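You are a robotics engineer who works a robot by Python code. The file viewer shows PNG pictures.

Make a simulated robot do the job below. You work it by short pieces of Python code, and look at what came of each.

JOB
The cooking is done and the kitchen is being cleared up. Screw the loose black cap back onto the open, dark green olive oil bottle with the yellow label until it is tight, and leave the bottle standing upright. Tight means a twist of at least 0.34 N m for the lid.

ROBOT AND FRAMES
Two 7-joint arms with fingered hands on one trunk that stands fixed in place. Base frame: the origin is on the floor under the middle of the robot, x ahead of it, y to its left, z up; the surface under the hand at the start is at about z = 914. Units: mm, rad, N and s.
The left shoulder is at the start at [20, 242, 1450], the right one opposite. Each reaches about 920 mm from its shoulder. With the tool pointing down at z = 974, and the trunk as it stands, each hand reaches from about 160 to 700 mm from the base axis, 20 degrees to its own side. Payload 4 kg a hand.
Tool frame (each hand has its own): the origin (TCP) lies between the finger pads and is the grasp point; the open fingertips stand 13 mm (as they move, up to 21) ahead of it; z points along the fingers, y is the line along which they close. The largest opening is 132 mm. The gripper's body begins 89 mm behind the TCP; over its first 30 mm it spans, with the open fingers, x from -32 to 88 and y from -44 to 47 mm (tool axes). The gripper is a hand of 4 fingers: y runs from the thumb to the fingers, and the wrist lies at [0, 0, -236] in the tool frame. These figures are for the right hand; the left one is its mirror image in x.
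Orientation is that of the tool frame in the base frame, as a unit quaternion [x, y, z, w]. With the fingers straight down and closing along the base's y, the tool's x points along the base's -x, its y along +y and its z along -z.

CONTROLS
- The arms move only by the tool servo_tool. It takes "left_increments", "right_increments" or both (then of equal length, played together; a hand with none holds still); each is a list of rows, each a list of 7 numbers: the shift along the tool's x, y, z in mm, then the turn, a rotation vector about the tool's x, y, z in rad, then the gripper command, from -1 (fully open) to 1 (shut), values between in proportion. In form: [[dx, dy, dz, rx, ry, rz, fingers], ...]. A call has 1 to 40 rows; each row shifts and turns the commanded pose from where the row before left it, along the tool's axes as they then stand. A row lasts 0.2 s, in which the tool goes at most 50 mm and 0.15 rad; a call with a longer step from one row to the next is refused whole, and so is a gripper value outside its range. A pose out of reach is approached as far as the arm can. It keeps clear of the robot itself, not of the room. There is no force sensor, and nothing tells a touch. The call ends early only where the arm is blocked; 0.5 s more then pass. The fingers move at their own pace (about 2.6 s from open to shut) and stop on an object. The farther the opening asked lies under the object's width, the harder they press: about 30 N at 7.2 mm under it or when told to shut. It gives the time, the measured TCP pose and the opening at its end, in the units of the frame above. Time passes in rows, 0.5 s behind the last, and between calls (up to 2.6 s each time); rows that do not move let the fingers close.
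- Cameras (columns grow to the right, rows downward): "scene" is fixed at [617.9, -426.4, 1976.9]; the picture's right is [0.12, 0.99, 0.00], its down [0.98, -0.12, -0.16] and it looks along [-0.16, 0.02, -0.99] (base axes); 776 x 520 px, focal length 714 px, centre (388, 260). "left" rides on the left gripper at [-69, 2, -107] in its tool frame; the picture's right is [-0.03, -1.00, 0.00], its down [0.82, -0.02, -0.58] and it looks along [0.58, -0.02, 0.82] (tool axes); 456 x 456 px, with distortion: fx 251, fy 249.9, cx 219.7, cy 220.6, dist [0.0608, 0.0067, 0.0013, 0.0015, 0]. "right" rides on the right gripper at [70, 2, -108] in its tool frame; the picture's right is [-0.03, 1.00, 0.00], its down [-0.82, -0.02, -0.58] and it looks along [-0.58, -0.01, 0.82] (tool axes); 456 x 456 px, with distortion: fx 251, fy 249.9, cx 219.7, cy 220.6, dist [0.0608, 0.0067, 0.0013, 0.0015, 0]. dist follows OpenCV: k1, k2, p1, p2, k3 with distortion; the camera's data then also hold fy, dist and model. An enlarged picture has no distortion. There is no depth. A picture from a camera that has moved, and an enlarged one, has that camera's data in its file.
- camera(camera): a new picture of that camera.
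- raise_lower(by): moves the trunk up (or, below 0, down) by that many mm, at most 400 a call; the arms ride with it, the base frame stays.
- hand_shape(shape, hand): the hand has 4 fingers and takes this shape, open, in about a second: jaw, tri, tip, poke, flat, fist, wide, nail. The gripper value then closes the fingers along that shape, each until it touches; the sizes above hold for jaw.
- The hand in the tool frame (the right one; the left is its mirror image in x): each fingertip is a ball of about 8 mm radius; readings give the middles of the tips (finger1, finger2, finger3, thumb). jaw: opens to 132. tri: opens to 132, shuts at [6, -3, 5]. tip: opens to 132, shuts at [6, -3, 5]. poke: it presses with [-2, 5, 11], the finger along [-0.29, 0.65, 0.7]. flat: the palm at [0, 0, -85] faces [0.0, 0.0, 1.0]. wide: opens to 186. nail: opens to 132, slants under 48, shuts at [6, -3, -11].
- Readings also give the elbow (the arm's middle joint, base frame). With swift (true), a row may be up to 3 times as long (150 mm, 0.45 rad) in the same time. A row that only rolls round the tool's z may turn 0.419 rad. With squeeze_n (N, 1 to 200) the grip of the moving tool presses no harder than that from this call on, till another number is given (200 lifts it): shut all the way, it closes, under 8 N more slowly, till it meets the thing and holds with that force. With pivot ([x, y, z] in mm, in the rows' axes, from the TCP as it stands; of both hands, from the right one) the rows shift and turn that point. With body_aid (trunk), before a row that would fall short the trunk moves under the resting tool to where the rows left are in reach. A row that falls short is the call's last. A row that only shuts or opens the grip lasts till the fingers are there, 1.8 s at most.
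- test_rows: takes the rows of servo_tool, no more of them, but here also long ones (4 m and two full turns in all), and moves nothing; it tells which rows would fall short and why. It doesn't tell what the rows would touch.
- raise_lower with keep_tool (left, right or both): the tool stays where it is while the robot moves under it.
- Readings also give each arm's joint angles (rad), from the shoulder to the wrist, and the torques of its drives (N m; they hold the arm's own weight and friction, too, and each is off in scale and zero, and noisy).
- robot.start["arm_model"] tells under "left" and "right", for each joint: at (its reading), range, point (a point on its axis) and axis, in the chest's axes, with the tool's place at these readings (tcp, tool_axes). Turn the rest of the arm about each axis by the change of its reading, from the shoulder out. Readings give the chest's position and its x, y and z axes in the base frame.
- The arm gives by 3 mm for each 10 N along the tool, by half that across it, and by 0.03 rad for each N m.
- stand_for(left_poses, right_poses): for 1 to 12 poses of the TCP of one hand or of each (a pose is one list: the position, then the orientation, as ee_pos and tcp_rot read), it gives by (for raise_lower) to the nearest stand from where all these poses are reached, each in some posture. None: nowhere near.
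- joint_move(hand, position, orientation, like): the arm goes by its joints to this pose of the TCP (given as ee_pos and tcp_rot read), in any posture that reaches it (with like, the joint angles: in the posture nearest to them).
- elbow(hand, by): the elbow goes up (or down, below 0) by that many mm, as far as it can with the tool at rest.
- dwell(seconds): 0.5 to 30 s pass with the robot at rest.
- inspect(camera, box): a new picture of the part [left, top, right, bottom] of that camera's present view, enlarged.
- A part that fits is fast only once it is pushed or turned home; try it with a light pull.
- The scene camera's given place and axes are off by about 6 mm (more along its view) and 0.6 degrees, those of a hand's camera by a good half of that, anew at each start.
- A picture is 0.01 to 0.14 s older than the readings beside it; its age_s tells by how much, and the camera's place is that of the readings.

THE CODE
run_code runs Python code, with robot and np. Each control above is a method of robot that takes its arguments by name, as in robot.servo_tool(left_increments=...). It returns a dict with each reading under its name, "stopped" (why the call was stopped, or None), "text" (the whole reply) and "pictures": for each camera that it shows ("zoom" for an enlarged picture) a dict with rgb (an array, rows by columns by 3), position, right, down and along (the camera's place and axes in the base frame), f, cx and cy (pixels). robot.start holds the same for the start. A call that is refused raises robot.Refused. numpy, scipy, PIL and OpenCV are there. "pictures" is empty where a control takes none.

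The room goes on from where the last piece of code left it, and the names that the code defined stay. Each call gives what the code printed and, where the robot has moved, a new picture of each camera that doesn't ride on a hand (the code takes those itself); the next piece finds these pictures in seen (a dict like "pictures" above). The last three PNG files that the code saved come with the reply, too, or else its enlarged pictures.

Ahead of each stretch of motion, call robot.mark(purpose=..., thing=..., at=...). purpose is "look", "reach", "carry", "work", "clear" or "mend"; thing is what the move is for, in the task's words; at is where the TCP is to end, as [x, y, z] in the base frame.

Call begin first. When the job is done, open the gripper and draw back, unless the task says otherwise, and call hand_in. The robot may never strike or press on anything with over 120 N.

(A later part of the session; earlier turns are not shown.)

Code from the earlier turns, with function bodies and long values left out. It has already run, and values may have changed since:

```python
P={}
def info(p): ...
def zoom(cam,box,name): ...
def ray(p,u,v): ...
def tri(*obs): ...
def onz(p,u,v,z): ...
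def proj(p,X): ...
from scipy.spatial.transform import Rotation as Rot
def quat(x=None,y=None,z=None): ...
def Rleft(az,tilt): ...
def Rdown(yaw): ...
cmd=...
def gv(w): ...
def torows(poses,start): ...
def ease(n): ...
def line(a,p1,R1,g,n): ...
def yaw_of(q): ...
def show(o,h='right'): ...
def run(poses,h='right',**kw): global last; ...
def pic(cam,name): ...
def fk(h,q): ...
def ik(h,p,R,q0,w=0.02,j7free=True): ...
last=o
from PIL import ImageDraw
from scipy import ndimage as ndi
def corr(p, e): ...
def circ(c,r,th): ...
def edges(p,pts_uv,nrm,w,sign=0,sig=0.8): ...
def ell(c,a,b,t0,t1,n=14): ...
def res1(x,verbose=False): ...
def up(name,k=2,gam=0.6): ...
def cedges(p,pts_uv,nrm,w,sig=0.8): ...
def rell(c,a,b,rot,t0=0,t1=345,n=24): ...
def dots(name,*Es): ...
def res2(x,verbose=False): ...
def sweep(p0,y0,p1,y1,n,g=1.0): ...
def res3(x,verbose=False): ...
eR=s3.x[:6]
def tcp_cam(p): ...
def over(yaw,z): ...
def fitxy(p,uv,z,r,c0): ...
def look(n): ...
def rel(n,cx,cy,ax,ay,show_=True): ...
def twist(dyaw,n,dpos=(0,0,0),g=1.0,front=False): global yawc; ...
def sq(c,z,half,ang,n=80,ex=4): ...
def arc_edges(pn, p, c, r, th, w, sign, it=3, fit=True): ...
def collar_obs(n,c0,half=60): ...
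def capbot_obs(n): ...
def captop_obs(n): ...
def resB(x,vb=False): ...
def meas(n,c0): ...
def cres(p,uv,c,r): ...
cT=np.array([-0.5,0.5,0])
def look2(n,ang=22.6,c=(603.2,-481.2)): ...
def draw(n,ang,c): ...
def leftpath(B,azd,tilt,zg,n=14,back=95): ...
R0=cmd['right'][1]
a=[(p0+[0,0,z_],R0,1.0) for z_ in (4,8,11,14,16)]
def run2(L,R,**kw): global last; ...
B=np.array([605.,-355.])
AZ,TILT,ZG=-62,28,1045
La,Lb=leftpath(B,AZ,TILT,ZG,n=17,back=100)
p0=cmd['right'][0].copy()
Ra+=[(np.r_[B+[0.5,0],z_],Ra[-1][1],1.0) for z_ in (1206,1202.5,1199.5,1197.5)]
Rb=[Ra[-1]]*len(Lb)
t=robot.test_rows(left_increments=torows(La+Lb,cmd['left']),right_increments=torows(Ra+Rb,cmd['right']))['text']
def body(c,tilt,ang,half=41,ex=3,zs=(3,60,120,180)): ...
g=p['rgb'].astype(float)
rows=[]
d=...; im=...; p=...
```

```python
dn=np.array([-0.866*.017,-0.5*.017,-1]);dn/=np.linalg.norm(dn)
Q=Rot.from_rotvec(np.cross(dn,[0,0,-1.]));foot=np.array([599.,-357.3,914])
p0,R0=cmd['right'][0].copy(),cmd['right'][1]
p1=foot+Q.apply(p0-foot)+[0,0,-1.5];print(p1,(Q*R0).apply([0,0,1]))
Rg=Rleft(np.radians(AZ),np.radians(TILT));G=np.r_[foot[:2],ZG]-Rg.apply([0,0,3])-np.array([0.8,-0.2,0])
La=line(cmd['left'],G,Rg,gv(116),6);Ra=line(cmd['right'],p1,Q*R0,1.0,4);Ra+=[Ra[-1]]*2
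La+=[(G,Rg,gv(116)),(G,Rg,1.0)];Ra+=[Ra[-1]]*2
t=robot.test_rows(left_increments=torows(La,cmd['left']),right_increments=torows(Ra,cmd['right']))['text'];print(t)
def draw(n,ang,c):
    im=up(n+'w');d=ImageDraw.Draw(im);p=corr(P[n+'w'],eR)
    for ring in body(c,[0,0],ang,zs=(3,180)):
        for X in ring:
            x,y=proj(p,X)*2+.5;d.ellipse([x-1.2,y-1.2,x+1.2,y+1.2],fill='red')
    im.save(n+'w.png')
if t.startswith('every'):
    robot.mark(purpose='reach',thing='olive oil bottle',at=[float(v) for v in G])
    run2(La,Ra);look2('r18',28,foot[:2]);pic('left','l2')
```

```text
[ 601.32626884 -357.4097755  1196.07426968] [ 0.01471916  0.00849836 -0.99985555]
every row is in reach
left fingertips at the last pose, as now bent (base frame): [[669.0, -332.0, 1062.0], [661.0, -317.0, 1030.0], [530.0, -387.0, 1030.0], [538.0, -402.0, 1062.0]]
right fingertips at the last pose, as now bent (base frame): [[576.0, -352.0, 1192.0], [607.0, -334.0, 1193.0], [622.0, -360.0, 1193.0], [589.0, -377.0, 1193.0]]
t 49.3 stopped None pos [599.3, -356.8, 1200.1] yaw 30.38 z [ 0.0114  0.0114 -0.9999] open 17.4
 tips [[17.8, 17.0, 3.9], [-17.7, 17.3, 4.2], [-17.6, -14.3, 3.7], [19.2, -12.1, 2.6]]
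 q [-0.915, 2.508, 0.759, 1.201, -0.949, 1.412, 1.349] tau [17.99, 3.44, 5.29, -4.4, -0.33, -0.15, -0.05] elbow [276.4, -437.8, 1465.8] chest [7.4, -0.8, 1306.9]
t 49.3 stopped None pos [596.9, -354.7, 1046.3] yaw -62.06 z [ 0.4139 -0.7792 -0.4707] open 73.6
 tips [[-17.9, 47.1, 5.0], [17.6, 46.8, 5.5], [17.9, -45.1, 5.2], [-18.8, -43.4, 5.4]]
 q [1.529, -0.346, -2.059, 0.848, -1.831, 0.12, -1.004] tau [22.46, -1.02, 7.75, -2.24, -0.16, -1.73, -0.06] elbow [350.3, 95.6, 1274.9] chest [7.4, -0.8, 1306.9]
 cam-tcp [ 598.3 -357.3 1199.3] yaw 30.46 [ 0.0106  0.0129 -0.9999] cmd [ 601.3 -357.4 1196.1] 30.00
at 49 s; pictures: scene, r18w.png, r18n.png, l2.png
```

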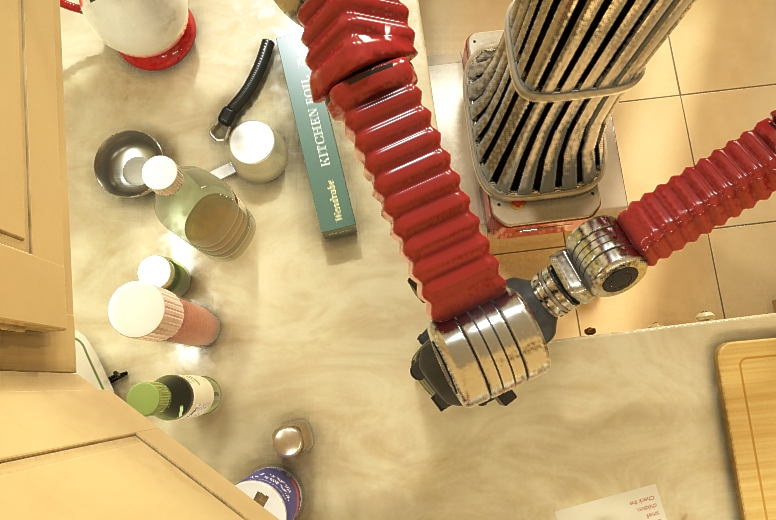

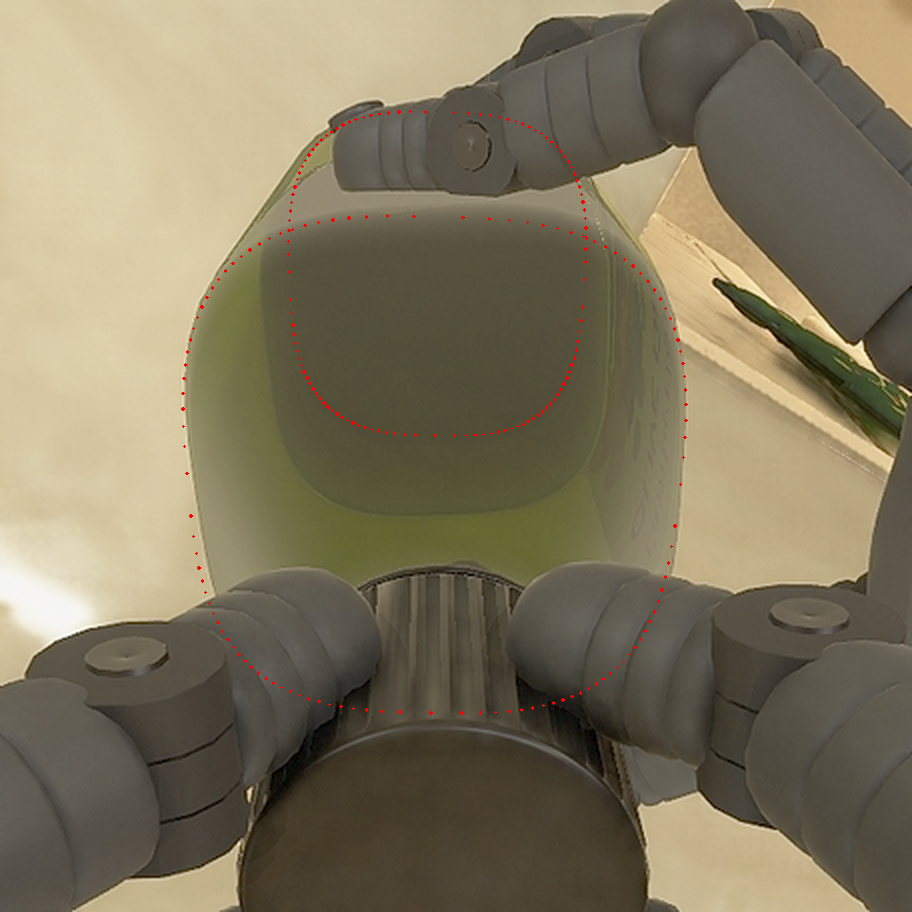

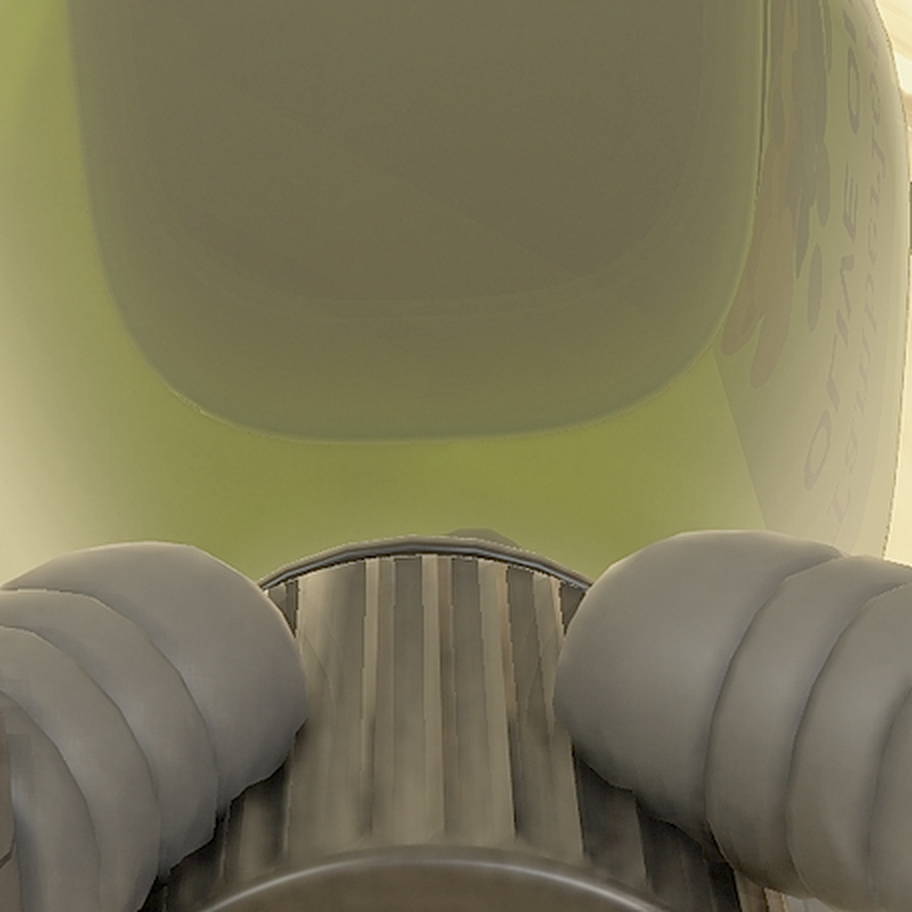

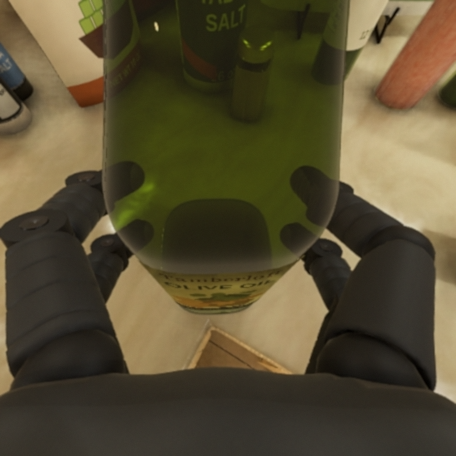

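```python
robot.mark(purpose='work',thing='black cap',at=[599,-357,1198])
turned=0
def tw(deg,n,dz=0.,g=1.0):
    global turned
    p0,R0=cmd['right'][0].copy(),cmd['right'][1];c0=p0+R0.apply(cT+[0,0,4]);out=[]
    for k in np.arange(1,n+1)/n:
        R_=Rot.from_euler('z',-deg*k,degrees=True)*R0;out.append((c0+[0,0,dz*k]-R_.apply(cT+[0,0,4]),R_,g))
    turned+=deg;return out
def brief(o): print('turned',turned,'tau7',o['right_joint torques'][6],'lag deg %.2f'%((yaw_of(o['right_tcp_rot'])-yaw_of(cmd['right'][1].as_quat())+180)%360-180),'left tau',o['left_joint torques'],'left yaw %.2f'%yaw_of(o['left_tcp_rot']))
for deg,n in ((42,5),(24,3),(22,3)):
    o=run(tw(deg,n,-deg/90));brief(o)
    if o['right_joint torques'][6]>0.25 or o['stopped']: break
look2('r19',28,foot[:2])
```

```text
t 50.8 stopped None pos [596.9, -354.3, 1198.3] yaw -10.67 z [ 0.0121  0.0009 -0.9999] open 17.4
 tips [[17.8, 17.0, 3.9], [-17.7, 17.3, 4.2], [-17.6, -14.3, 3.7], [19.2, -12.1, 2.6]]
 q [-0.878, 2.536, 0.681, 1.22, -0.899, 1.374, 2.059] tau [16.47, 2.99, 4.37, -5.5, -0.64, -0.96, 0.63] elbow [273.7, -431.0, 1480.3] chest [6.5, -0.8, 1307.0]
turned 42 tau7 0.63 lag deg 1.33 left tau [24.15, -2.34, 8.39, -1.66, 0.0, -2.15, -0.11] left yaw -62.20
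 cam-tcp [ 597.1 -354.8 1200. ] yaw -10.67 [ 0.0119  0.0016 -0.9999] cmd [ 600.9 -357.1 1195.6] -12.00
at 51 s; pictures: scene, r19.png, r19w.png, r19n.png
```

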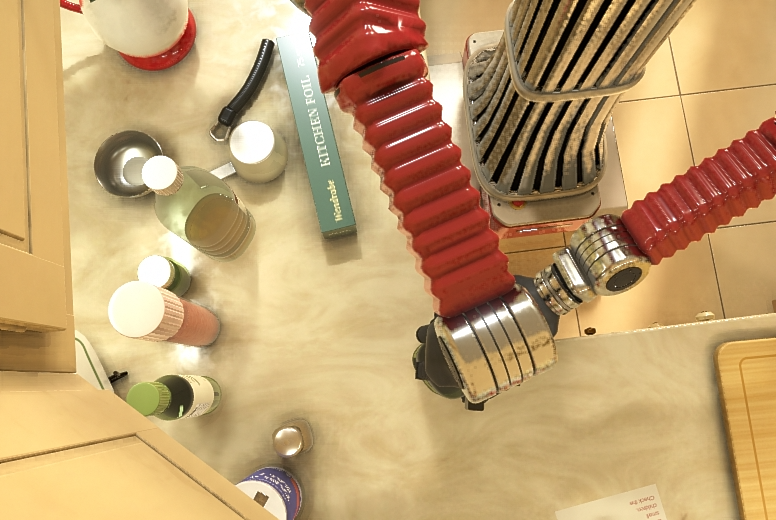

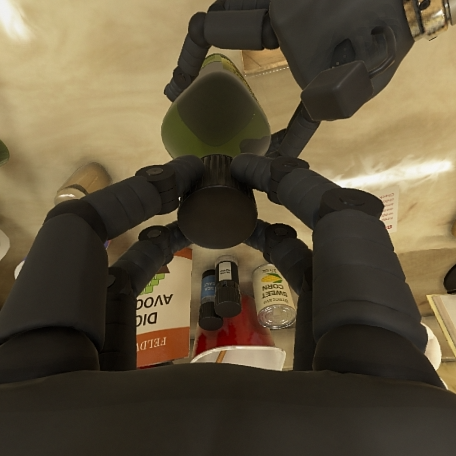

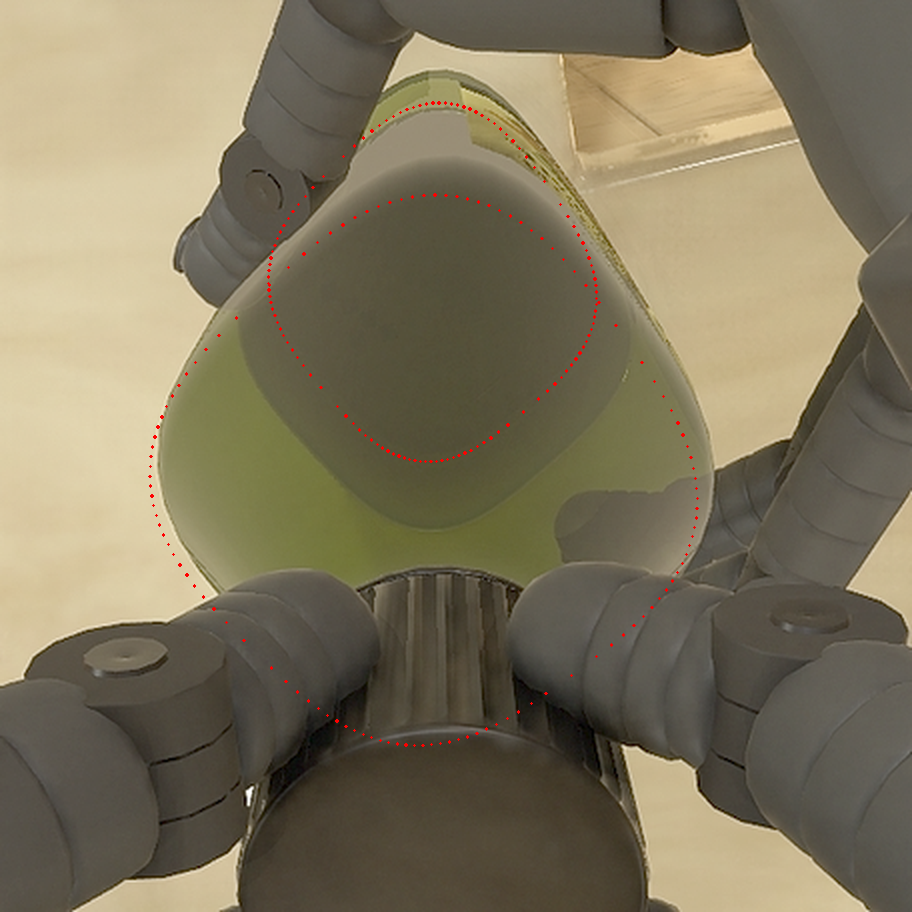

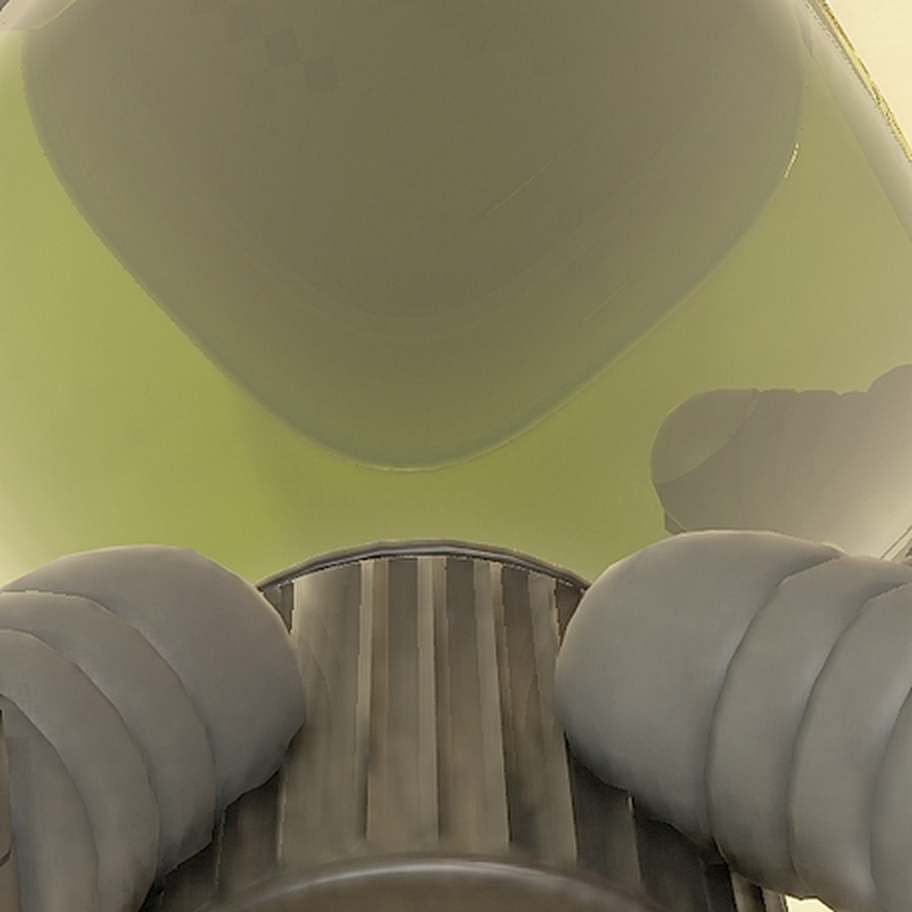

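```python
show(last,'left')
a=tw(6,3)
a=[(p_+np.array([-2.2,1.6,0.8])*k,R_,g) for (p_,R_,g),k in zip(a,(.5,.9,1))]
o=run(a);brief(o);show(o,'left');look2('r20',28,foot[:2])
```

```text
t 50.8 stopped None pos [592.2, -352.4, 1046.9] yaw -62.20 z [ 0.3984 -0.7872 -0.4707] open 73.1
 tips [[-17.9, 47.1, 5.0], [17.5, 47.1, 5.0], [17.8, -43.3, 5.0], [-18.2, -42.1, 5.3]]
 q [1.541, -0.335, -2.079, 0.871, -1.784, 0.099, -1.03] tau [24.15, -2.34, 8.39, -1.66, 0.0, -2.15, -0.11] elbow [349.3, 100.2, 1275.1] chest [6.5, -0.8, 1307.0]
t 51.9 stopped None pos [595.4, -353.3, 1198.7] yaw -15.40 z [ 0.0079 -0.0011 -1.    ] open 17.4
 tips [[17.8, 17.0, 3.9], [-17.7, 17.3, 4.2], [-17.6, -14.3, 3.7], [18.0, -11.7, 2.6]]
 q [-0.878, 2.531, 0.691, 1.232, -0.911, 1.379, 2.152] tau [17.57, 2.85, 4.3, -6.76, -0.78, -1.2, 1.35] elbow [273.1, -427.0, 1478.7] chest [6.6, -1.0, 1307.4]
turned 48 tau7 1.35 lag deg 2.60 left tau [22.99, -1.31, 8.08, -1.58, 0.16, -1.65, 0.24] left yaw -63.22
t 51.9 stopped None pos [588.9, -350.9, 1045.8] yaw -63.22 z [ 0.3816 -0.7971 -0.4679] open 72.9
 tips [[-17.5, 47.9, 6.2], [17.5, 47.1, 5.0], [17.8, -43.3, 5.0], [-18.2, -42.1, 5.3]]
 q [1.555, -0.326, -2.098, 0.895, -1.742, 0.08, -1.056] tau [22.99, -1.31, 8.08, -1.58, 0.16, -1.65, 0.24] elbow [348.9, 102.5, 1281.1] chest [6.6, -1.0, 1307.4]
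 cam-tcp [ 594.1 -352.7 1199.9] yaw -15.47 [ 0.0071  0.0001 -1.    ] cmd [ 598.7 -355.4 1196.4] -18.00
at 52 s; pictures: scene, r20.png, r20w.png, r20n.png
```

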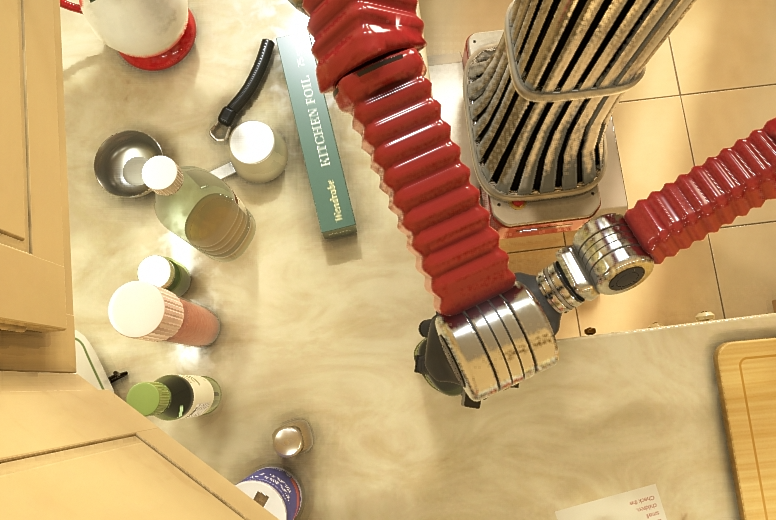

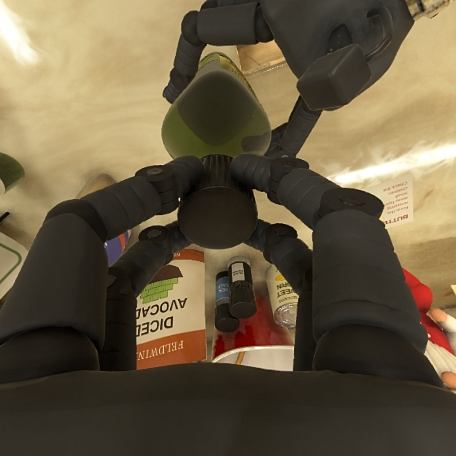

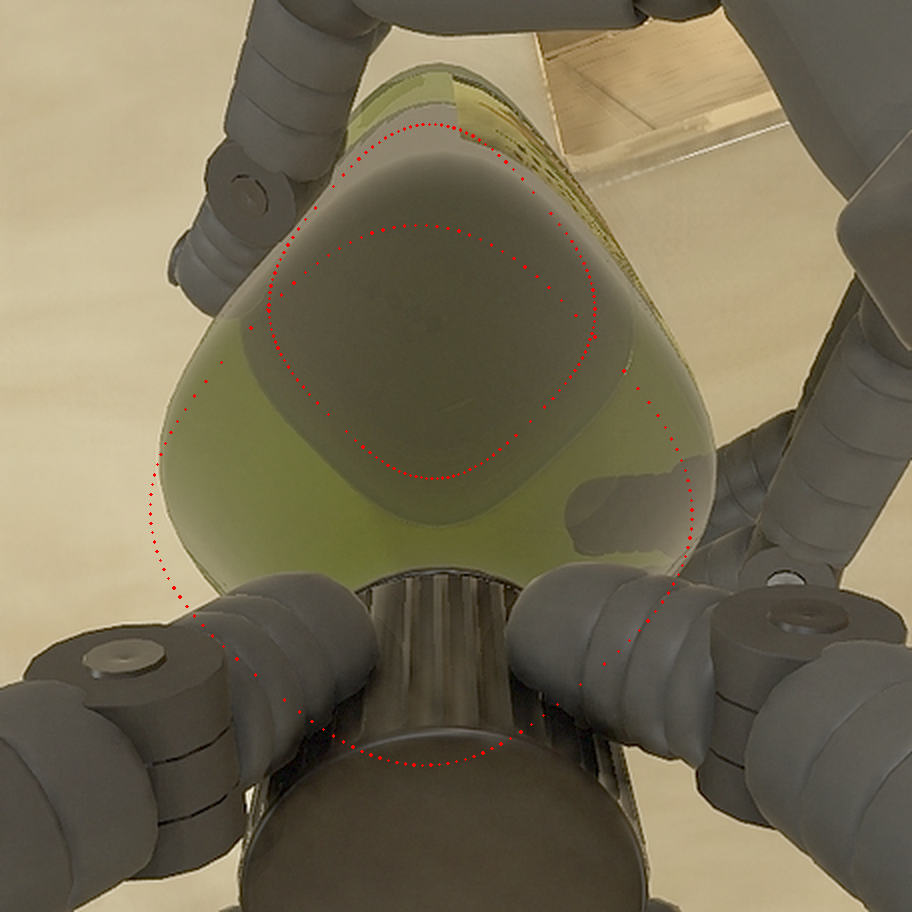

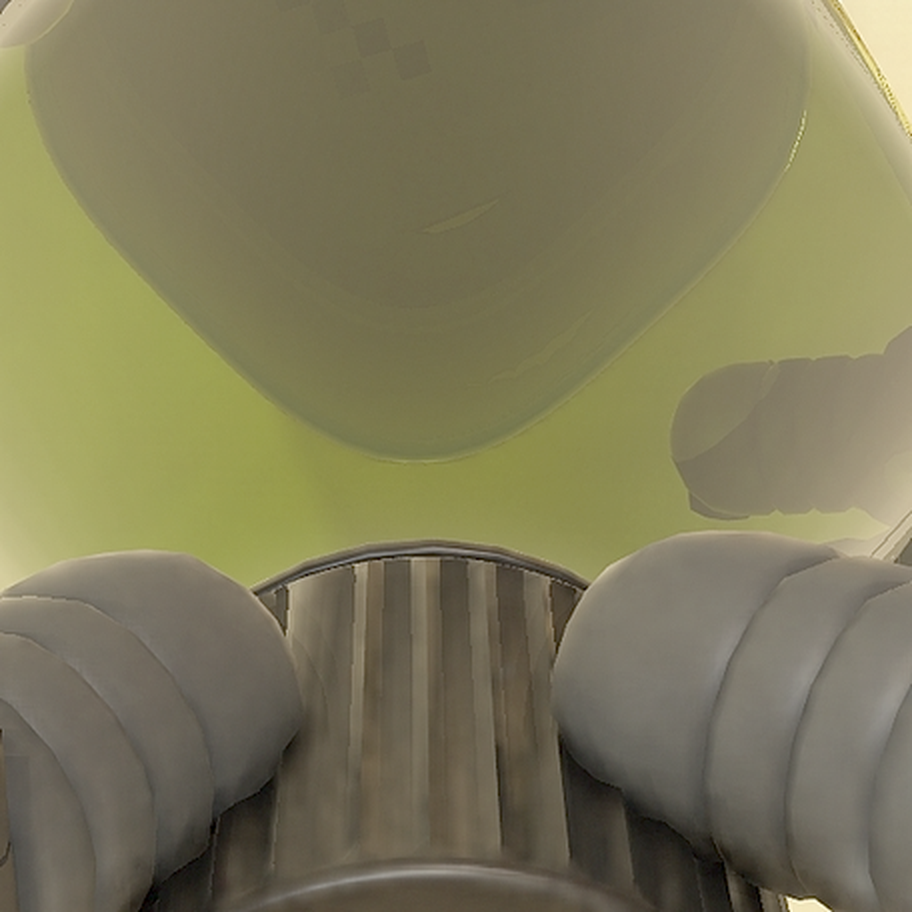

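```python
robot.mark(purpose='clear',thing='olive oil bottle',at=[553,-270,1096])
Ra=tw(-2.4,2)
pL,RL=cmd['left'][0].copy(),cmd['left'][1]
La=[(pL,RL,1.0),(pL,RL,1.0),(pL,RL,gv(116))];Ra+=[Ra[-1]]
o=run2(La,Ra);brief(o)
if o['left_opening']>100:
    La=line(cmd['left'],pL-RL.apply([0,0,125]),RL,-1,6)
    p0,R0=cmd['right'][0].copy(),cmd['right'][1]
    Ra=[(p0+[0,0,z_],R0,1.0) for z_ in (0,2,6,10,14,16)]
    o=run2(La,Ra);brief(o)
look2('r21',26,(596,-355));pic('left','l3')
```

```text
t 54.4 stopped None pos [594.7, -354.1, 1199.2] yaw -15.29 z [ 0.0139 -0.0019 -0.9999] open 17.4
 tips [[17.8, 17.0, 3.9], [-17.7, 17.3, 4.2], [-17.6, -14.3, 3.7], [18.0, -11.7, 2.6]]
 q [-0.88, 2.529, 0.689, 1.229, -0.913, 1.374, 2.147] tau [16.79, 3.89, 4.66, -3.83, -0.18, -0.13, 0.05] elbow [276.0, -430.2, 1478.8] chest [4.3, -1.2, 1308.9]
t 54.4 stopped None pos [596.1, -354.4, 1048.4] yaw -62.01 z [ 0.4156 -0.781  -0.4661] open 116.6
 tips [[-18.1, 65.8, 5.4], [17.5, 65.9, 5.9], [18.0, -65.9, 5.7], [-17.7, -66.0, 4.9]]
 q [1.52, -0.34, -2.044, 0.852, -1.868, 0.127, -0.984] tau [20.09, -0.95, 6.01, -1.85, -0.09, -0.78, -0.06] elbow [347.2, 97.4, 1273.9] chest [4.3, -1.2, 1308.9]
turned 45.6 tau7 0.05 lag deg 0.31 left tau [20.09, -0.95, 6.01, -1.85, -0.09, -0.78, -0.06] left yaw -62.01
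t 56.1 stopped None pos [598.4, -355.0, 1212.3] yaw -15.40 z [ 0.0116 -0.0036 -0.9999] open 17.5
 tips [[17.8, 17.0, 3.9], [-17.7, 17.3, 4.2], [-17.6, -14.3, 3.7], [18.5, -11.2, 2.6]]
 q [-0.866, 2.541, 0.691, 1.206, -0.901, 1.4, 2.138] tau [22.18, 4.47, 7.04, -5.62, 0.0, 0.08, 0.04] elbow [274.0, -427.2, 1483.4] chest [7.2, -1.3, 1309.6]
t 56.1 stopped None pos [545.3, -258.0, 1105.8] yaw -61.88 z [ 0.4148 -0.779  -0.4703] open 131.7
 tips [[-18.0, 73.3, 5.6], [18.4, 74.0, 5.3], [18.8, -74.3, 5.0], [-18.2, -74.2, 5.0]]
 q [1.494, 0.087, -1.716, 1.529, -2.428, 0.483, -0.681] tau [20.26, -0.96, 8.61, 0.52, -0.29, -0.69, -0.09] elbow [377.5, 241.8, 1271.3] chest [7.2, -1.3, 1309.6]
turned 45.6 tau7 0.04 lag deg 0.20 left tau [20.26, -0.96, 8.61, 0.52, -0.29, -0.69, -0.09] left yaw -61.88
 cam-tcp [ 597.6 -354.4 1212.5] yaw -15.34 [ 0.013  -0.0024 -0.9999] cmd [ 598.7 -355.4 1212.4] -15.60
at 56 s; pictures: scene, r21w.png, r21n.png, l3.png
```

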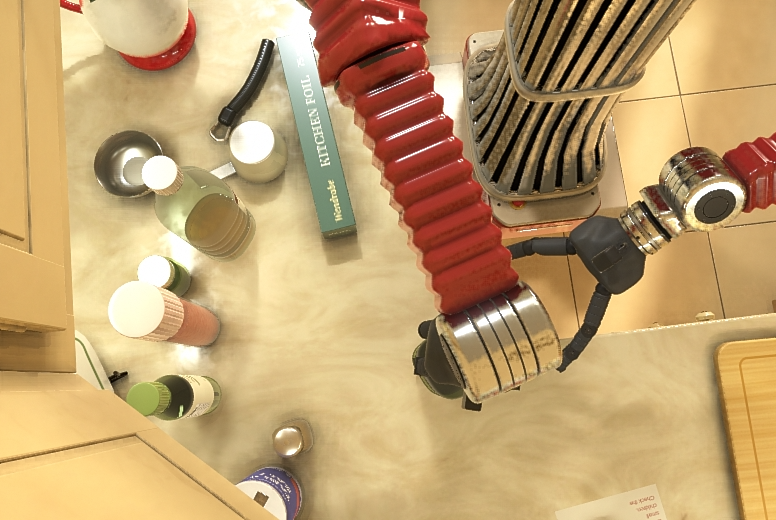

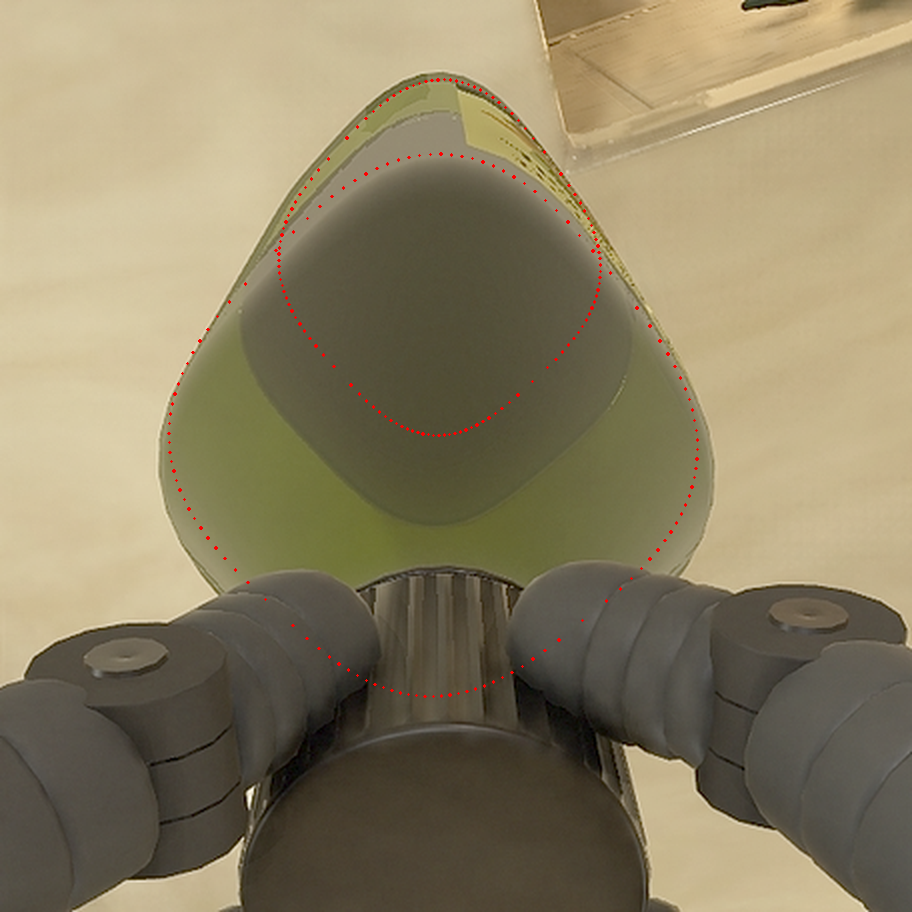

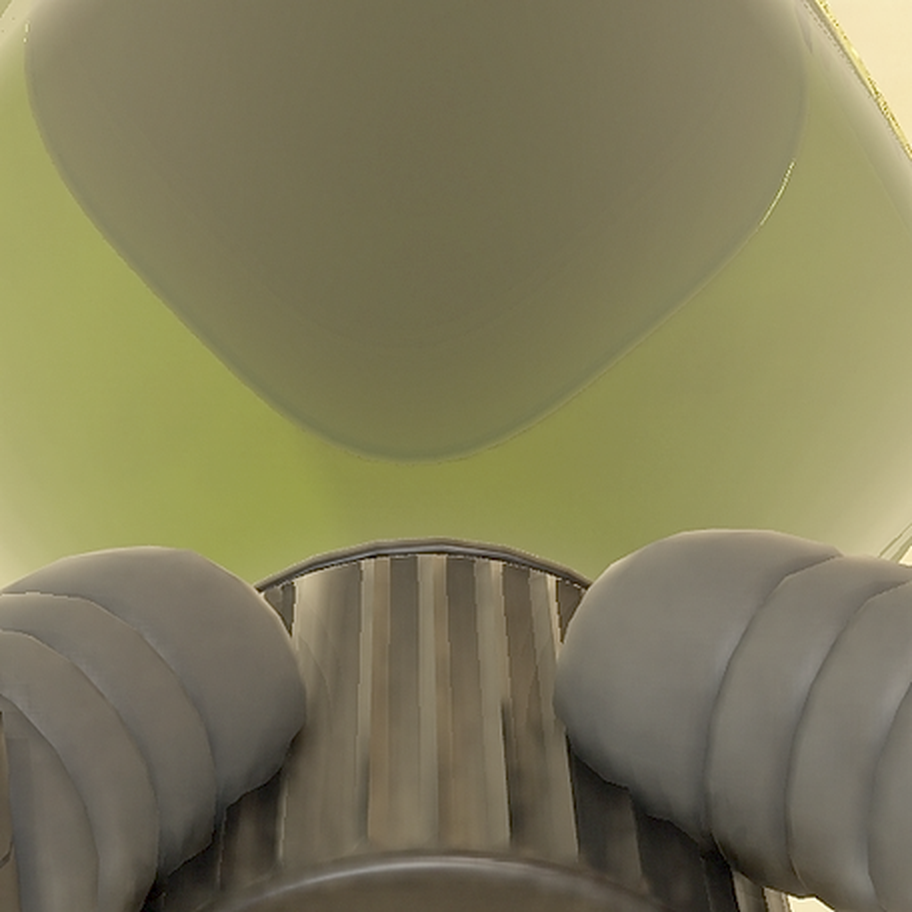

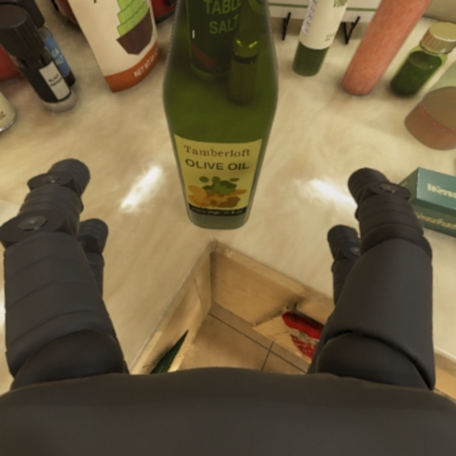

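```python
robot.mark(purpose='carry',thing='olive oil bottle',at=[603,-481,1199])
dn=np.array([-.014,0.001,-1]);dn/=np.linalg.norm(dn);Q=Rot.from_rotvec(np.cross(dn,[0,0,-1.]))
R1=Rot.from_euler('z',-3,degrees=True)*Q*cmd['right'][1]
a=line(cmd['right'],[604,-481.5,1210],R1,1.0,11)
a+=[(np.array([604,-481.5,z_]),R1,1.0) for z_ in (1206,1202,1199,1196.5)]
t=robot.test_rows(right_increments=torows(a,cmd['right']))['text'];print(t)
if t.startswith('every'):
    o=run(a);look2('r22',23,(603,-481))
```

```text
every row is in reach
right fingertips at the last pose, as now bent (base frame): [[591.0, -460.0, 1192.0], [625.0, -470.0, 1193.0], [616.0, -500.0, 1193.0], [581.0, -486.0, 1193.0]]
t 59.6 stopped None pos [603.9, -480.6, 1199.5] yaw -18.42 z [ 0.0273 -0.0065 -0.9996] open 17.2
 tips [[17.8, 17.0, 3.9], [-17.7, 17.3, 4.2], [-17.6, -14.3, 3.7], [18.5, -11.2, 2.6]]
 q [-0.935, 2.435, 0.646, 0.969, -0.925, 1.442, 1.902] tau [18.68, 6.56, 5.21, -4.24, 0.24, 0.07, -0.01] elbow [268.3, -457.8, 1452.0] chest [5.2, -0.2, 1307.3]
 cam-tcp [ 602.5 -480.  1199.9] yaw -18.35 [ 0.0273 -0.0044 -0.9996] cmd [ 604.  -481.5 1196.5] -18.60
at 60 s; pictures: scene, r22.png, r22w.png, r22n.png
```

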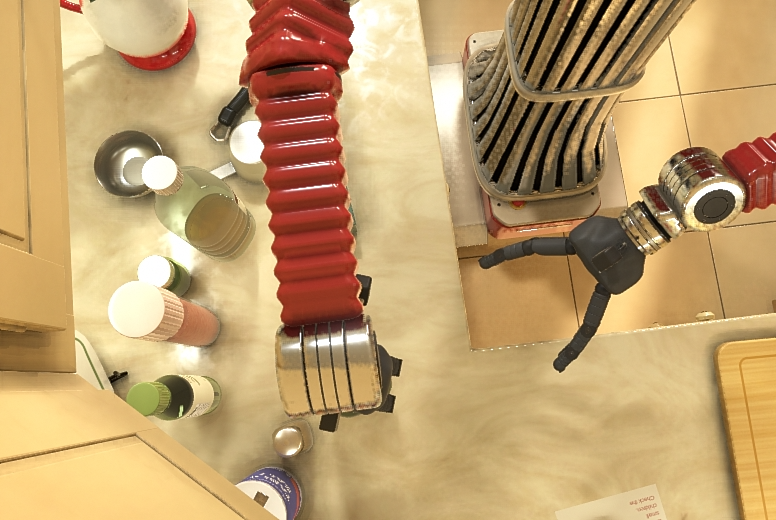

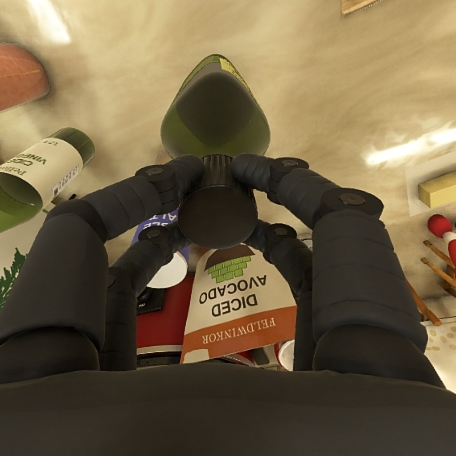

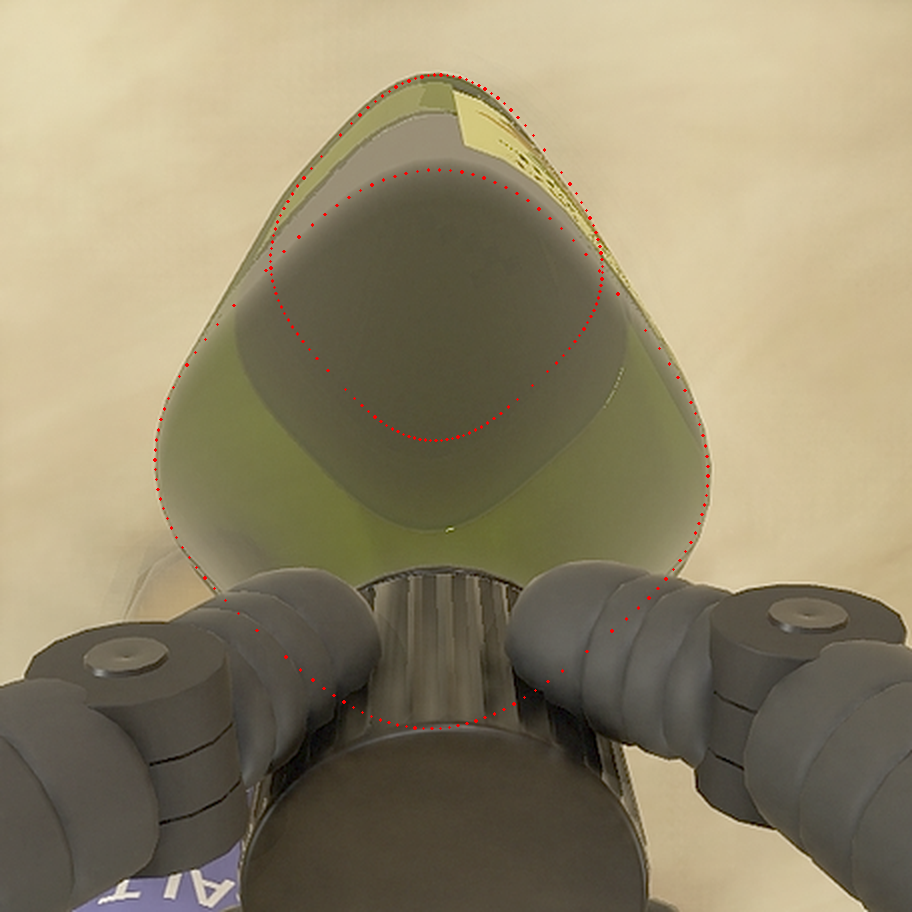

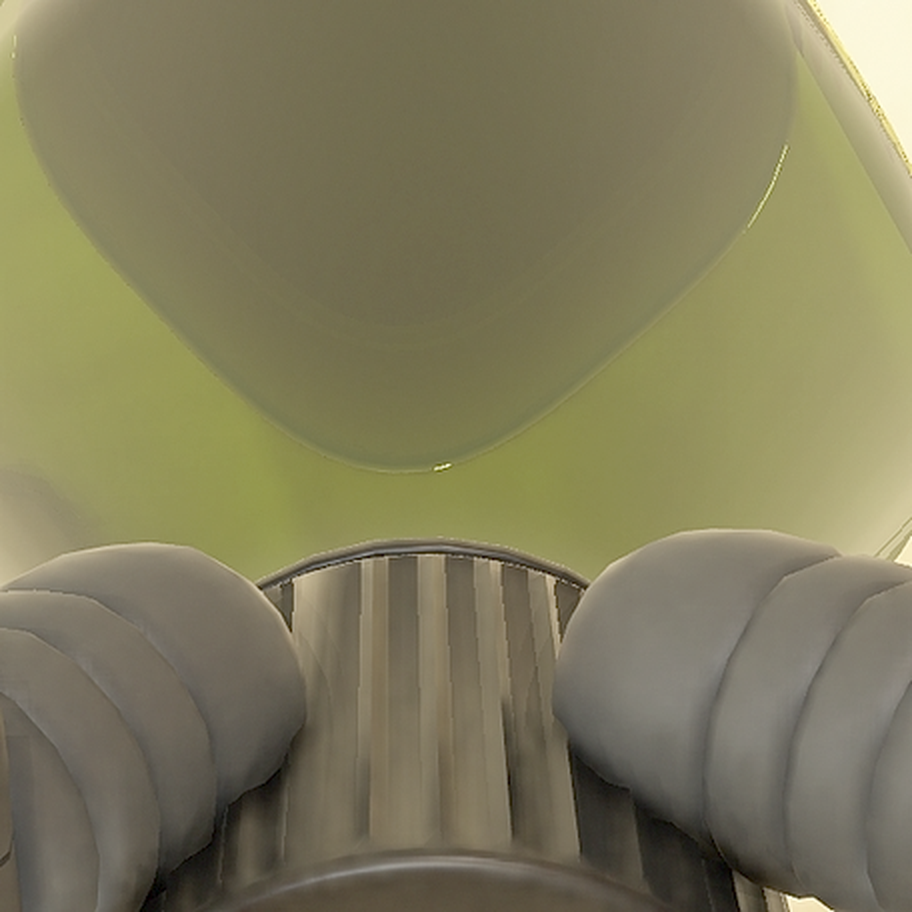

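```python
robot.mark(purpose='clear',thing='black cap',at=[440,-410,1280])
p0,R0=cmd['right'][0].copy(),cmd['right'][1]
a=[(p0,R0,gv(66))]
R2=Rdown(np.radians(-18));rv=(R0.inv()*R2).as_rotvec()
way=[(0,0,12),(-3,1,34),(-16,7,55),(-45,20,70),(-85,37,79),(-122,53,83),(-150,65,84),(-164,71,84)]
a+=[(p0+np.array(d_),R0*Rot.from_rotvec(rv*min(1,i/6)),gv(66) if i<1 else -1) for i,d_ in enumerate(way)]
t=robot.test_rows(right_increments=torows(a,cmd['right']))['text'];print(t)
if t.startswith('every'):
    o=run(a);pic('right','r23');u=np.round(proj(corr(P['r23'],eR),[603,-481,1185])).astype(int);print(u)
    zoom('right',[int(u[0]-45),int(u[1]-45),int(u[0]+45),int(u[1]+45)],'r23n');up('r23n').save('r23n.png')
    zoom('scene',[315,335,400,420],'s_end')
```

```text
every row is in reach
right fingertips at the last pose, as now bent (base frame): [[426.0, -390.0, 1277.0], [461.0, -400.0, 1277.0], [451.0, -430.0, 1277.0], [417.0, -417.0, 1278.0]]
t 63.9 stopped None pos [439.8, -409.6, 1279.6] yaw -17.95 z [ 0.0023  0.0017 -1.    ] open 131.1
 tips [[17.7, 74.8, 4.7], [-18.1, 74.2, 5.0], [-18.1, -74.2, 5.1], [18.0, -73.9, 5.8]]
 q [-0.363, 2.183, 0.55, 1.714, -1.0, 1.569, 2.311] tau [10.11, 10.03, 6.36, -3.4, 0.12, 0.12, -0.02] elbow [129.9, -524.9, 1499.4] chest [4.9, 0.2, 1307.4]
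[207 288]
r23n (456, 456, 3) {'position': array([ 371.6, -387.9, 1387.6]), 'right': array([0.3306, 0.9438, 0.0013]), 'down': array([ 0.7691, -0.2702,  0.5792]), 'along': array([ 0.5471, -0.1905, -0.8152]), 'f': 1274.8, 'cx': 292.2, 'cy': -111.7, 'age_s': 0.078}
s_end (520, 776, 3) {'position': array([ 617.9, -426.4, 1976.9]), 'right': array([0.1216, 0.9926, 0.    ]), 'down': array([ 0.9795, -0.12  , -0.162 ]), 'along': array([-0.1608,  0.0197, -0.9868]), 'f': 4370.1, 'cx': 574.6, 'cy': -458.8, 'age_s': 0.093}
at 64 s; pictures: scene, r23.png, r23n.png, s_end.png
```

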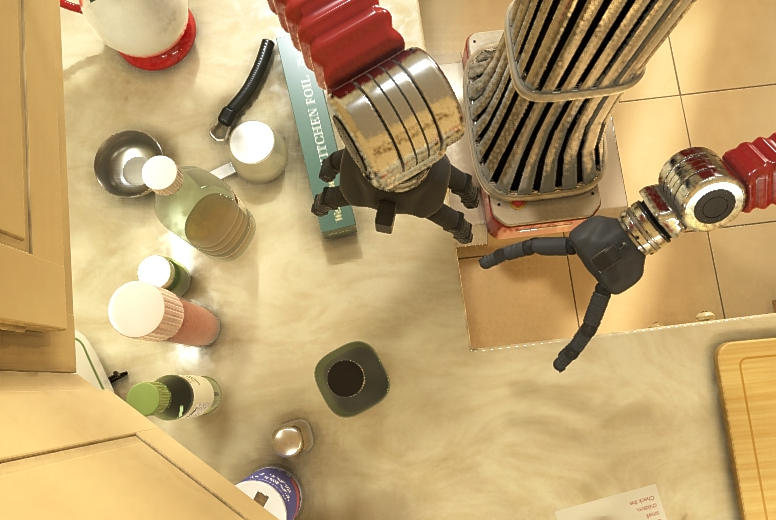

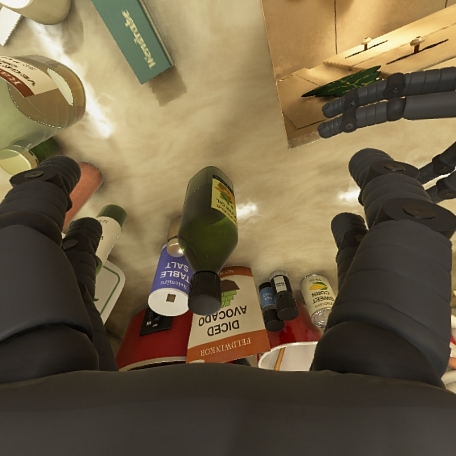

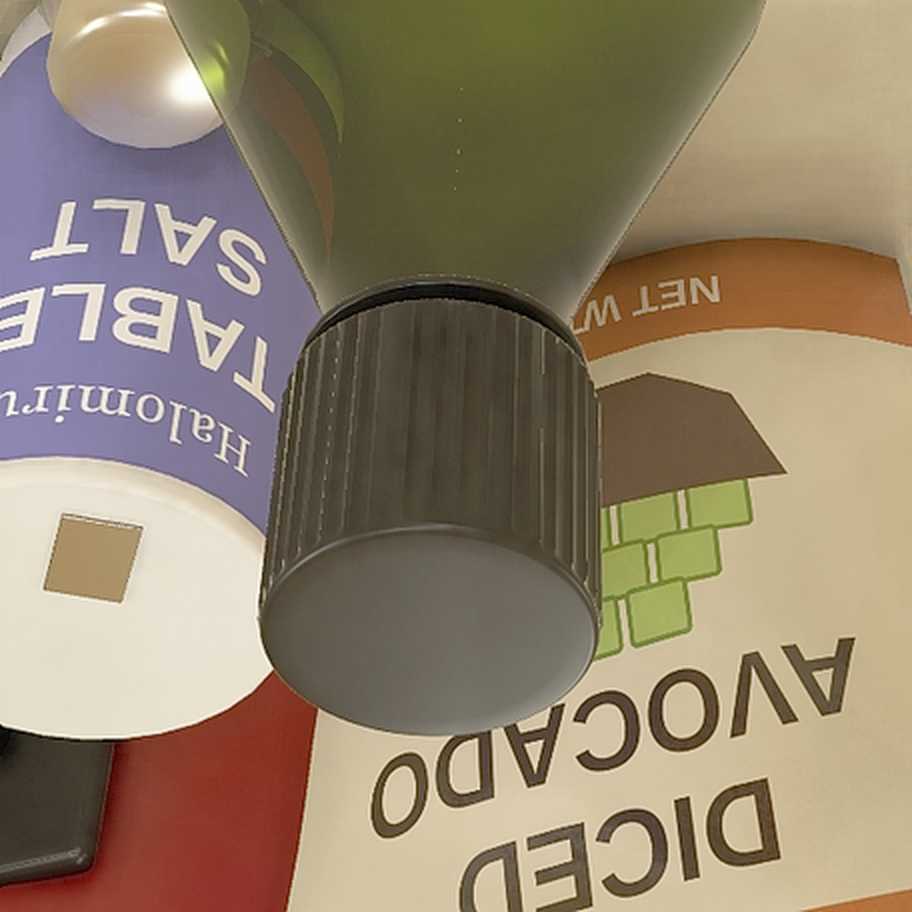

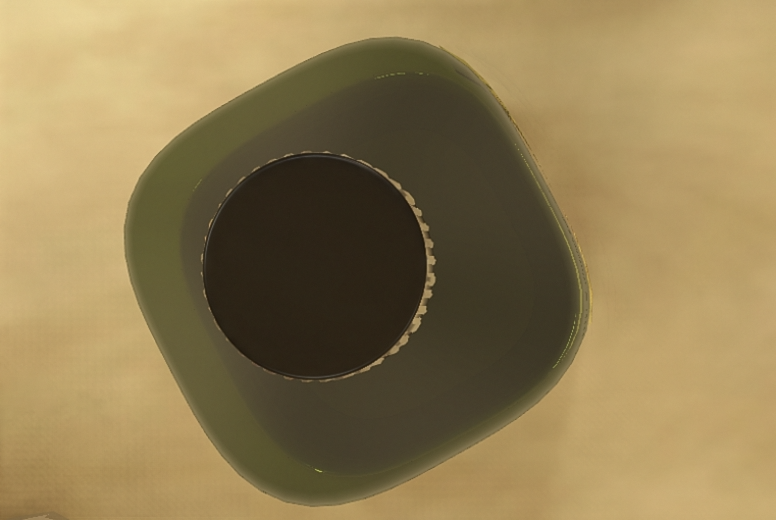

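Request:
hand_in()

```text
Handed in.
```

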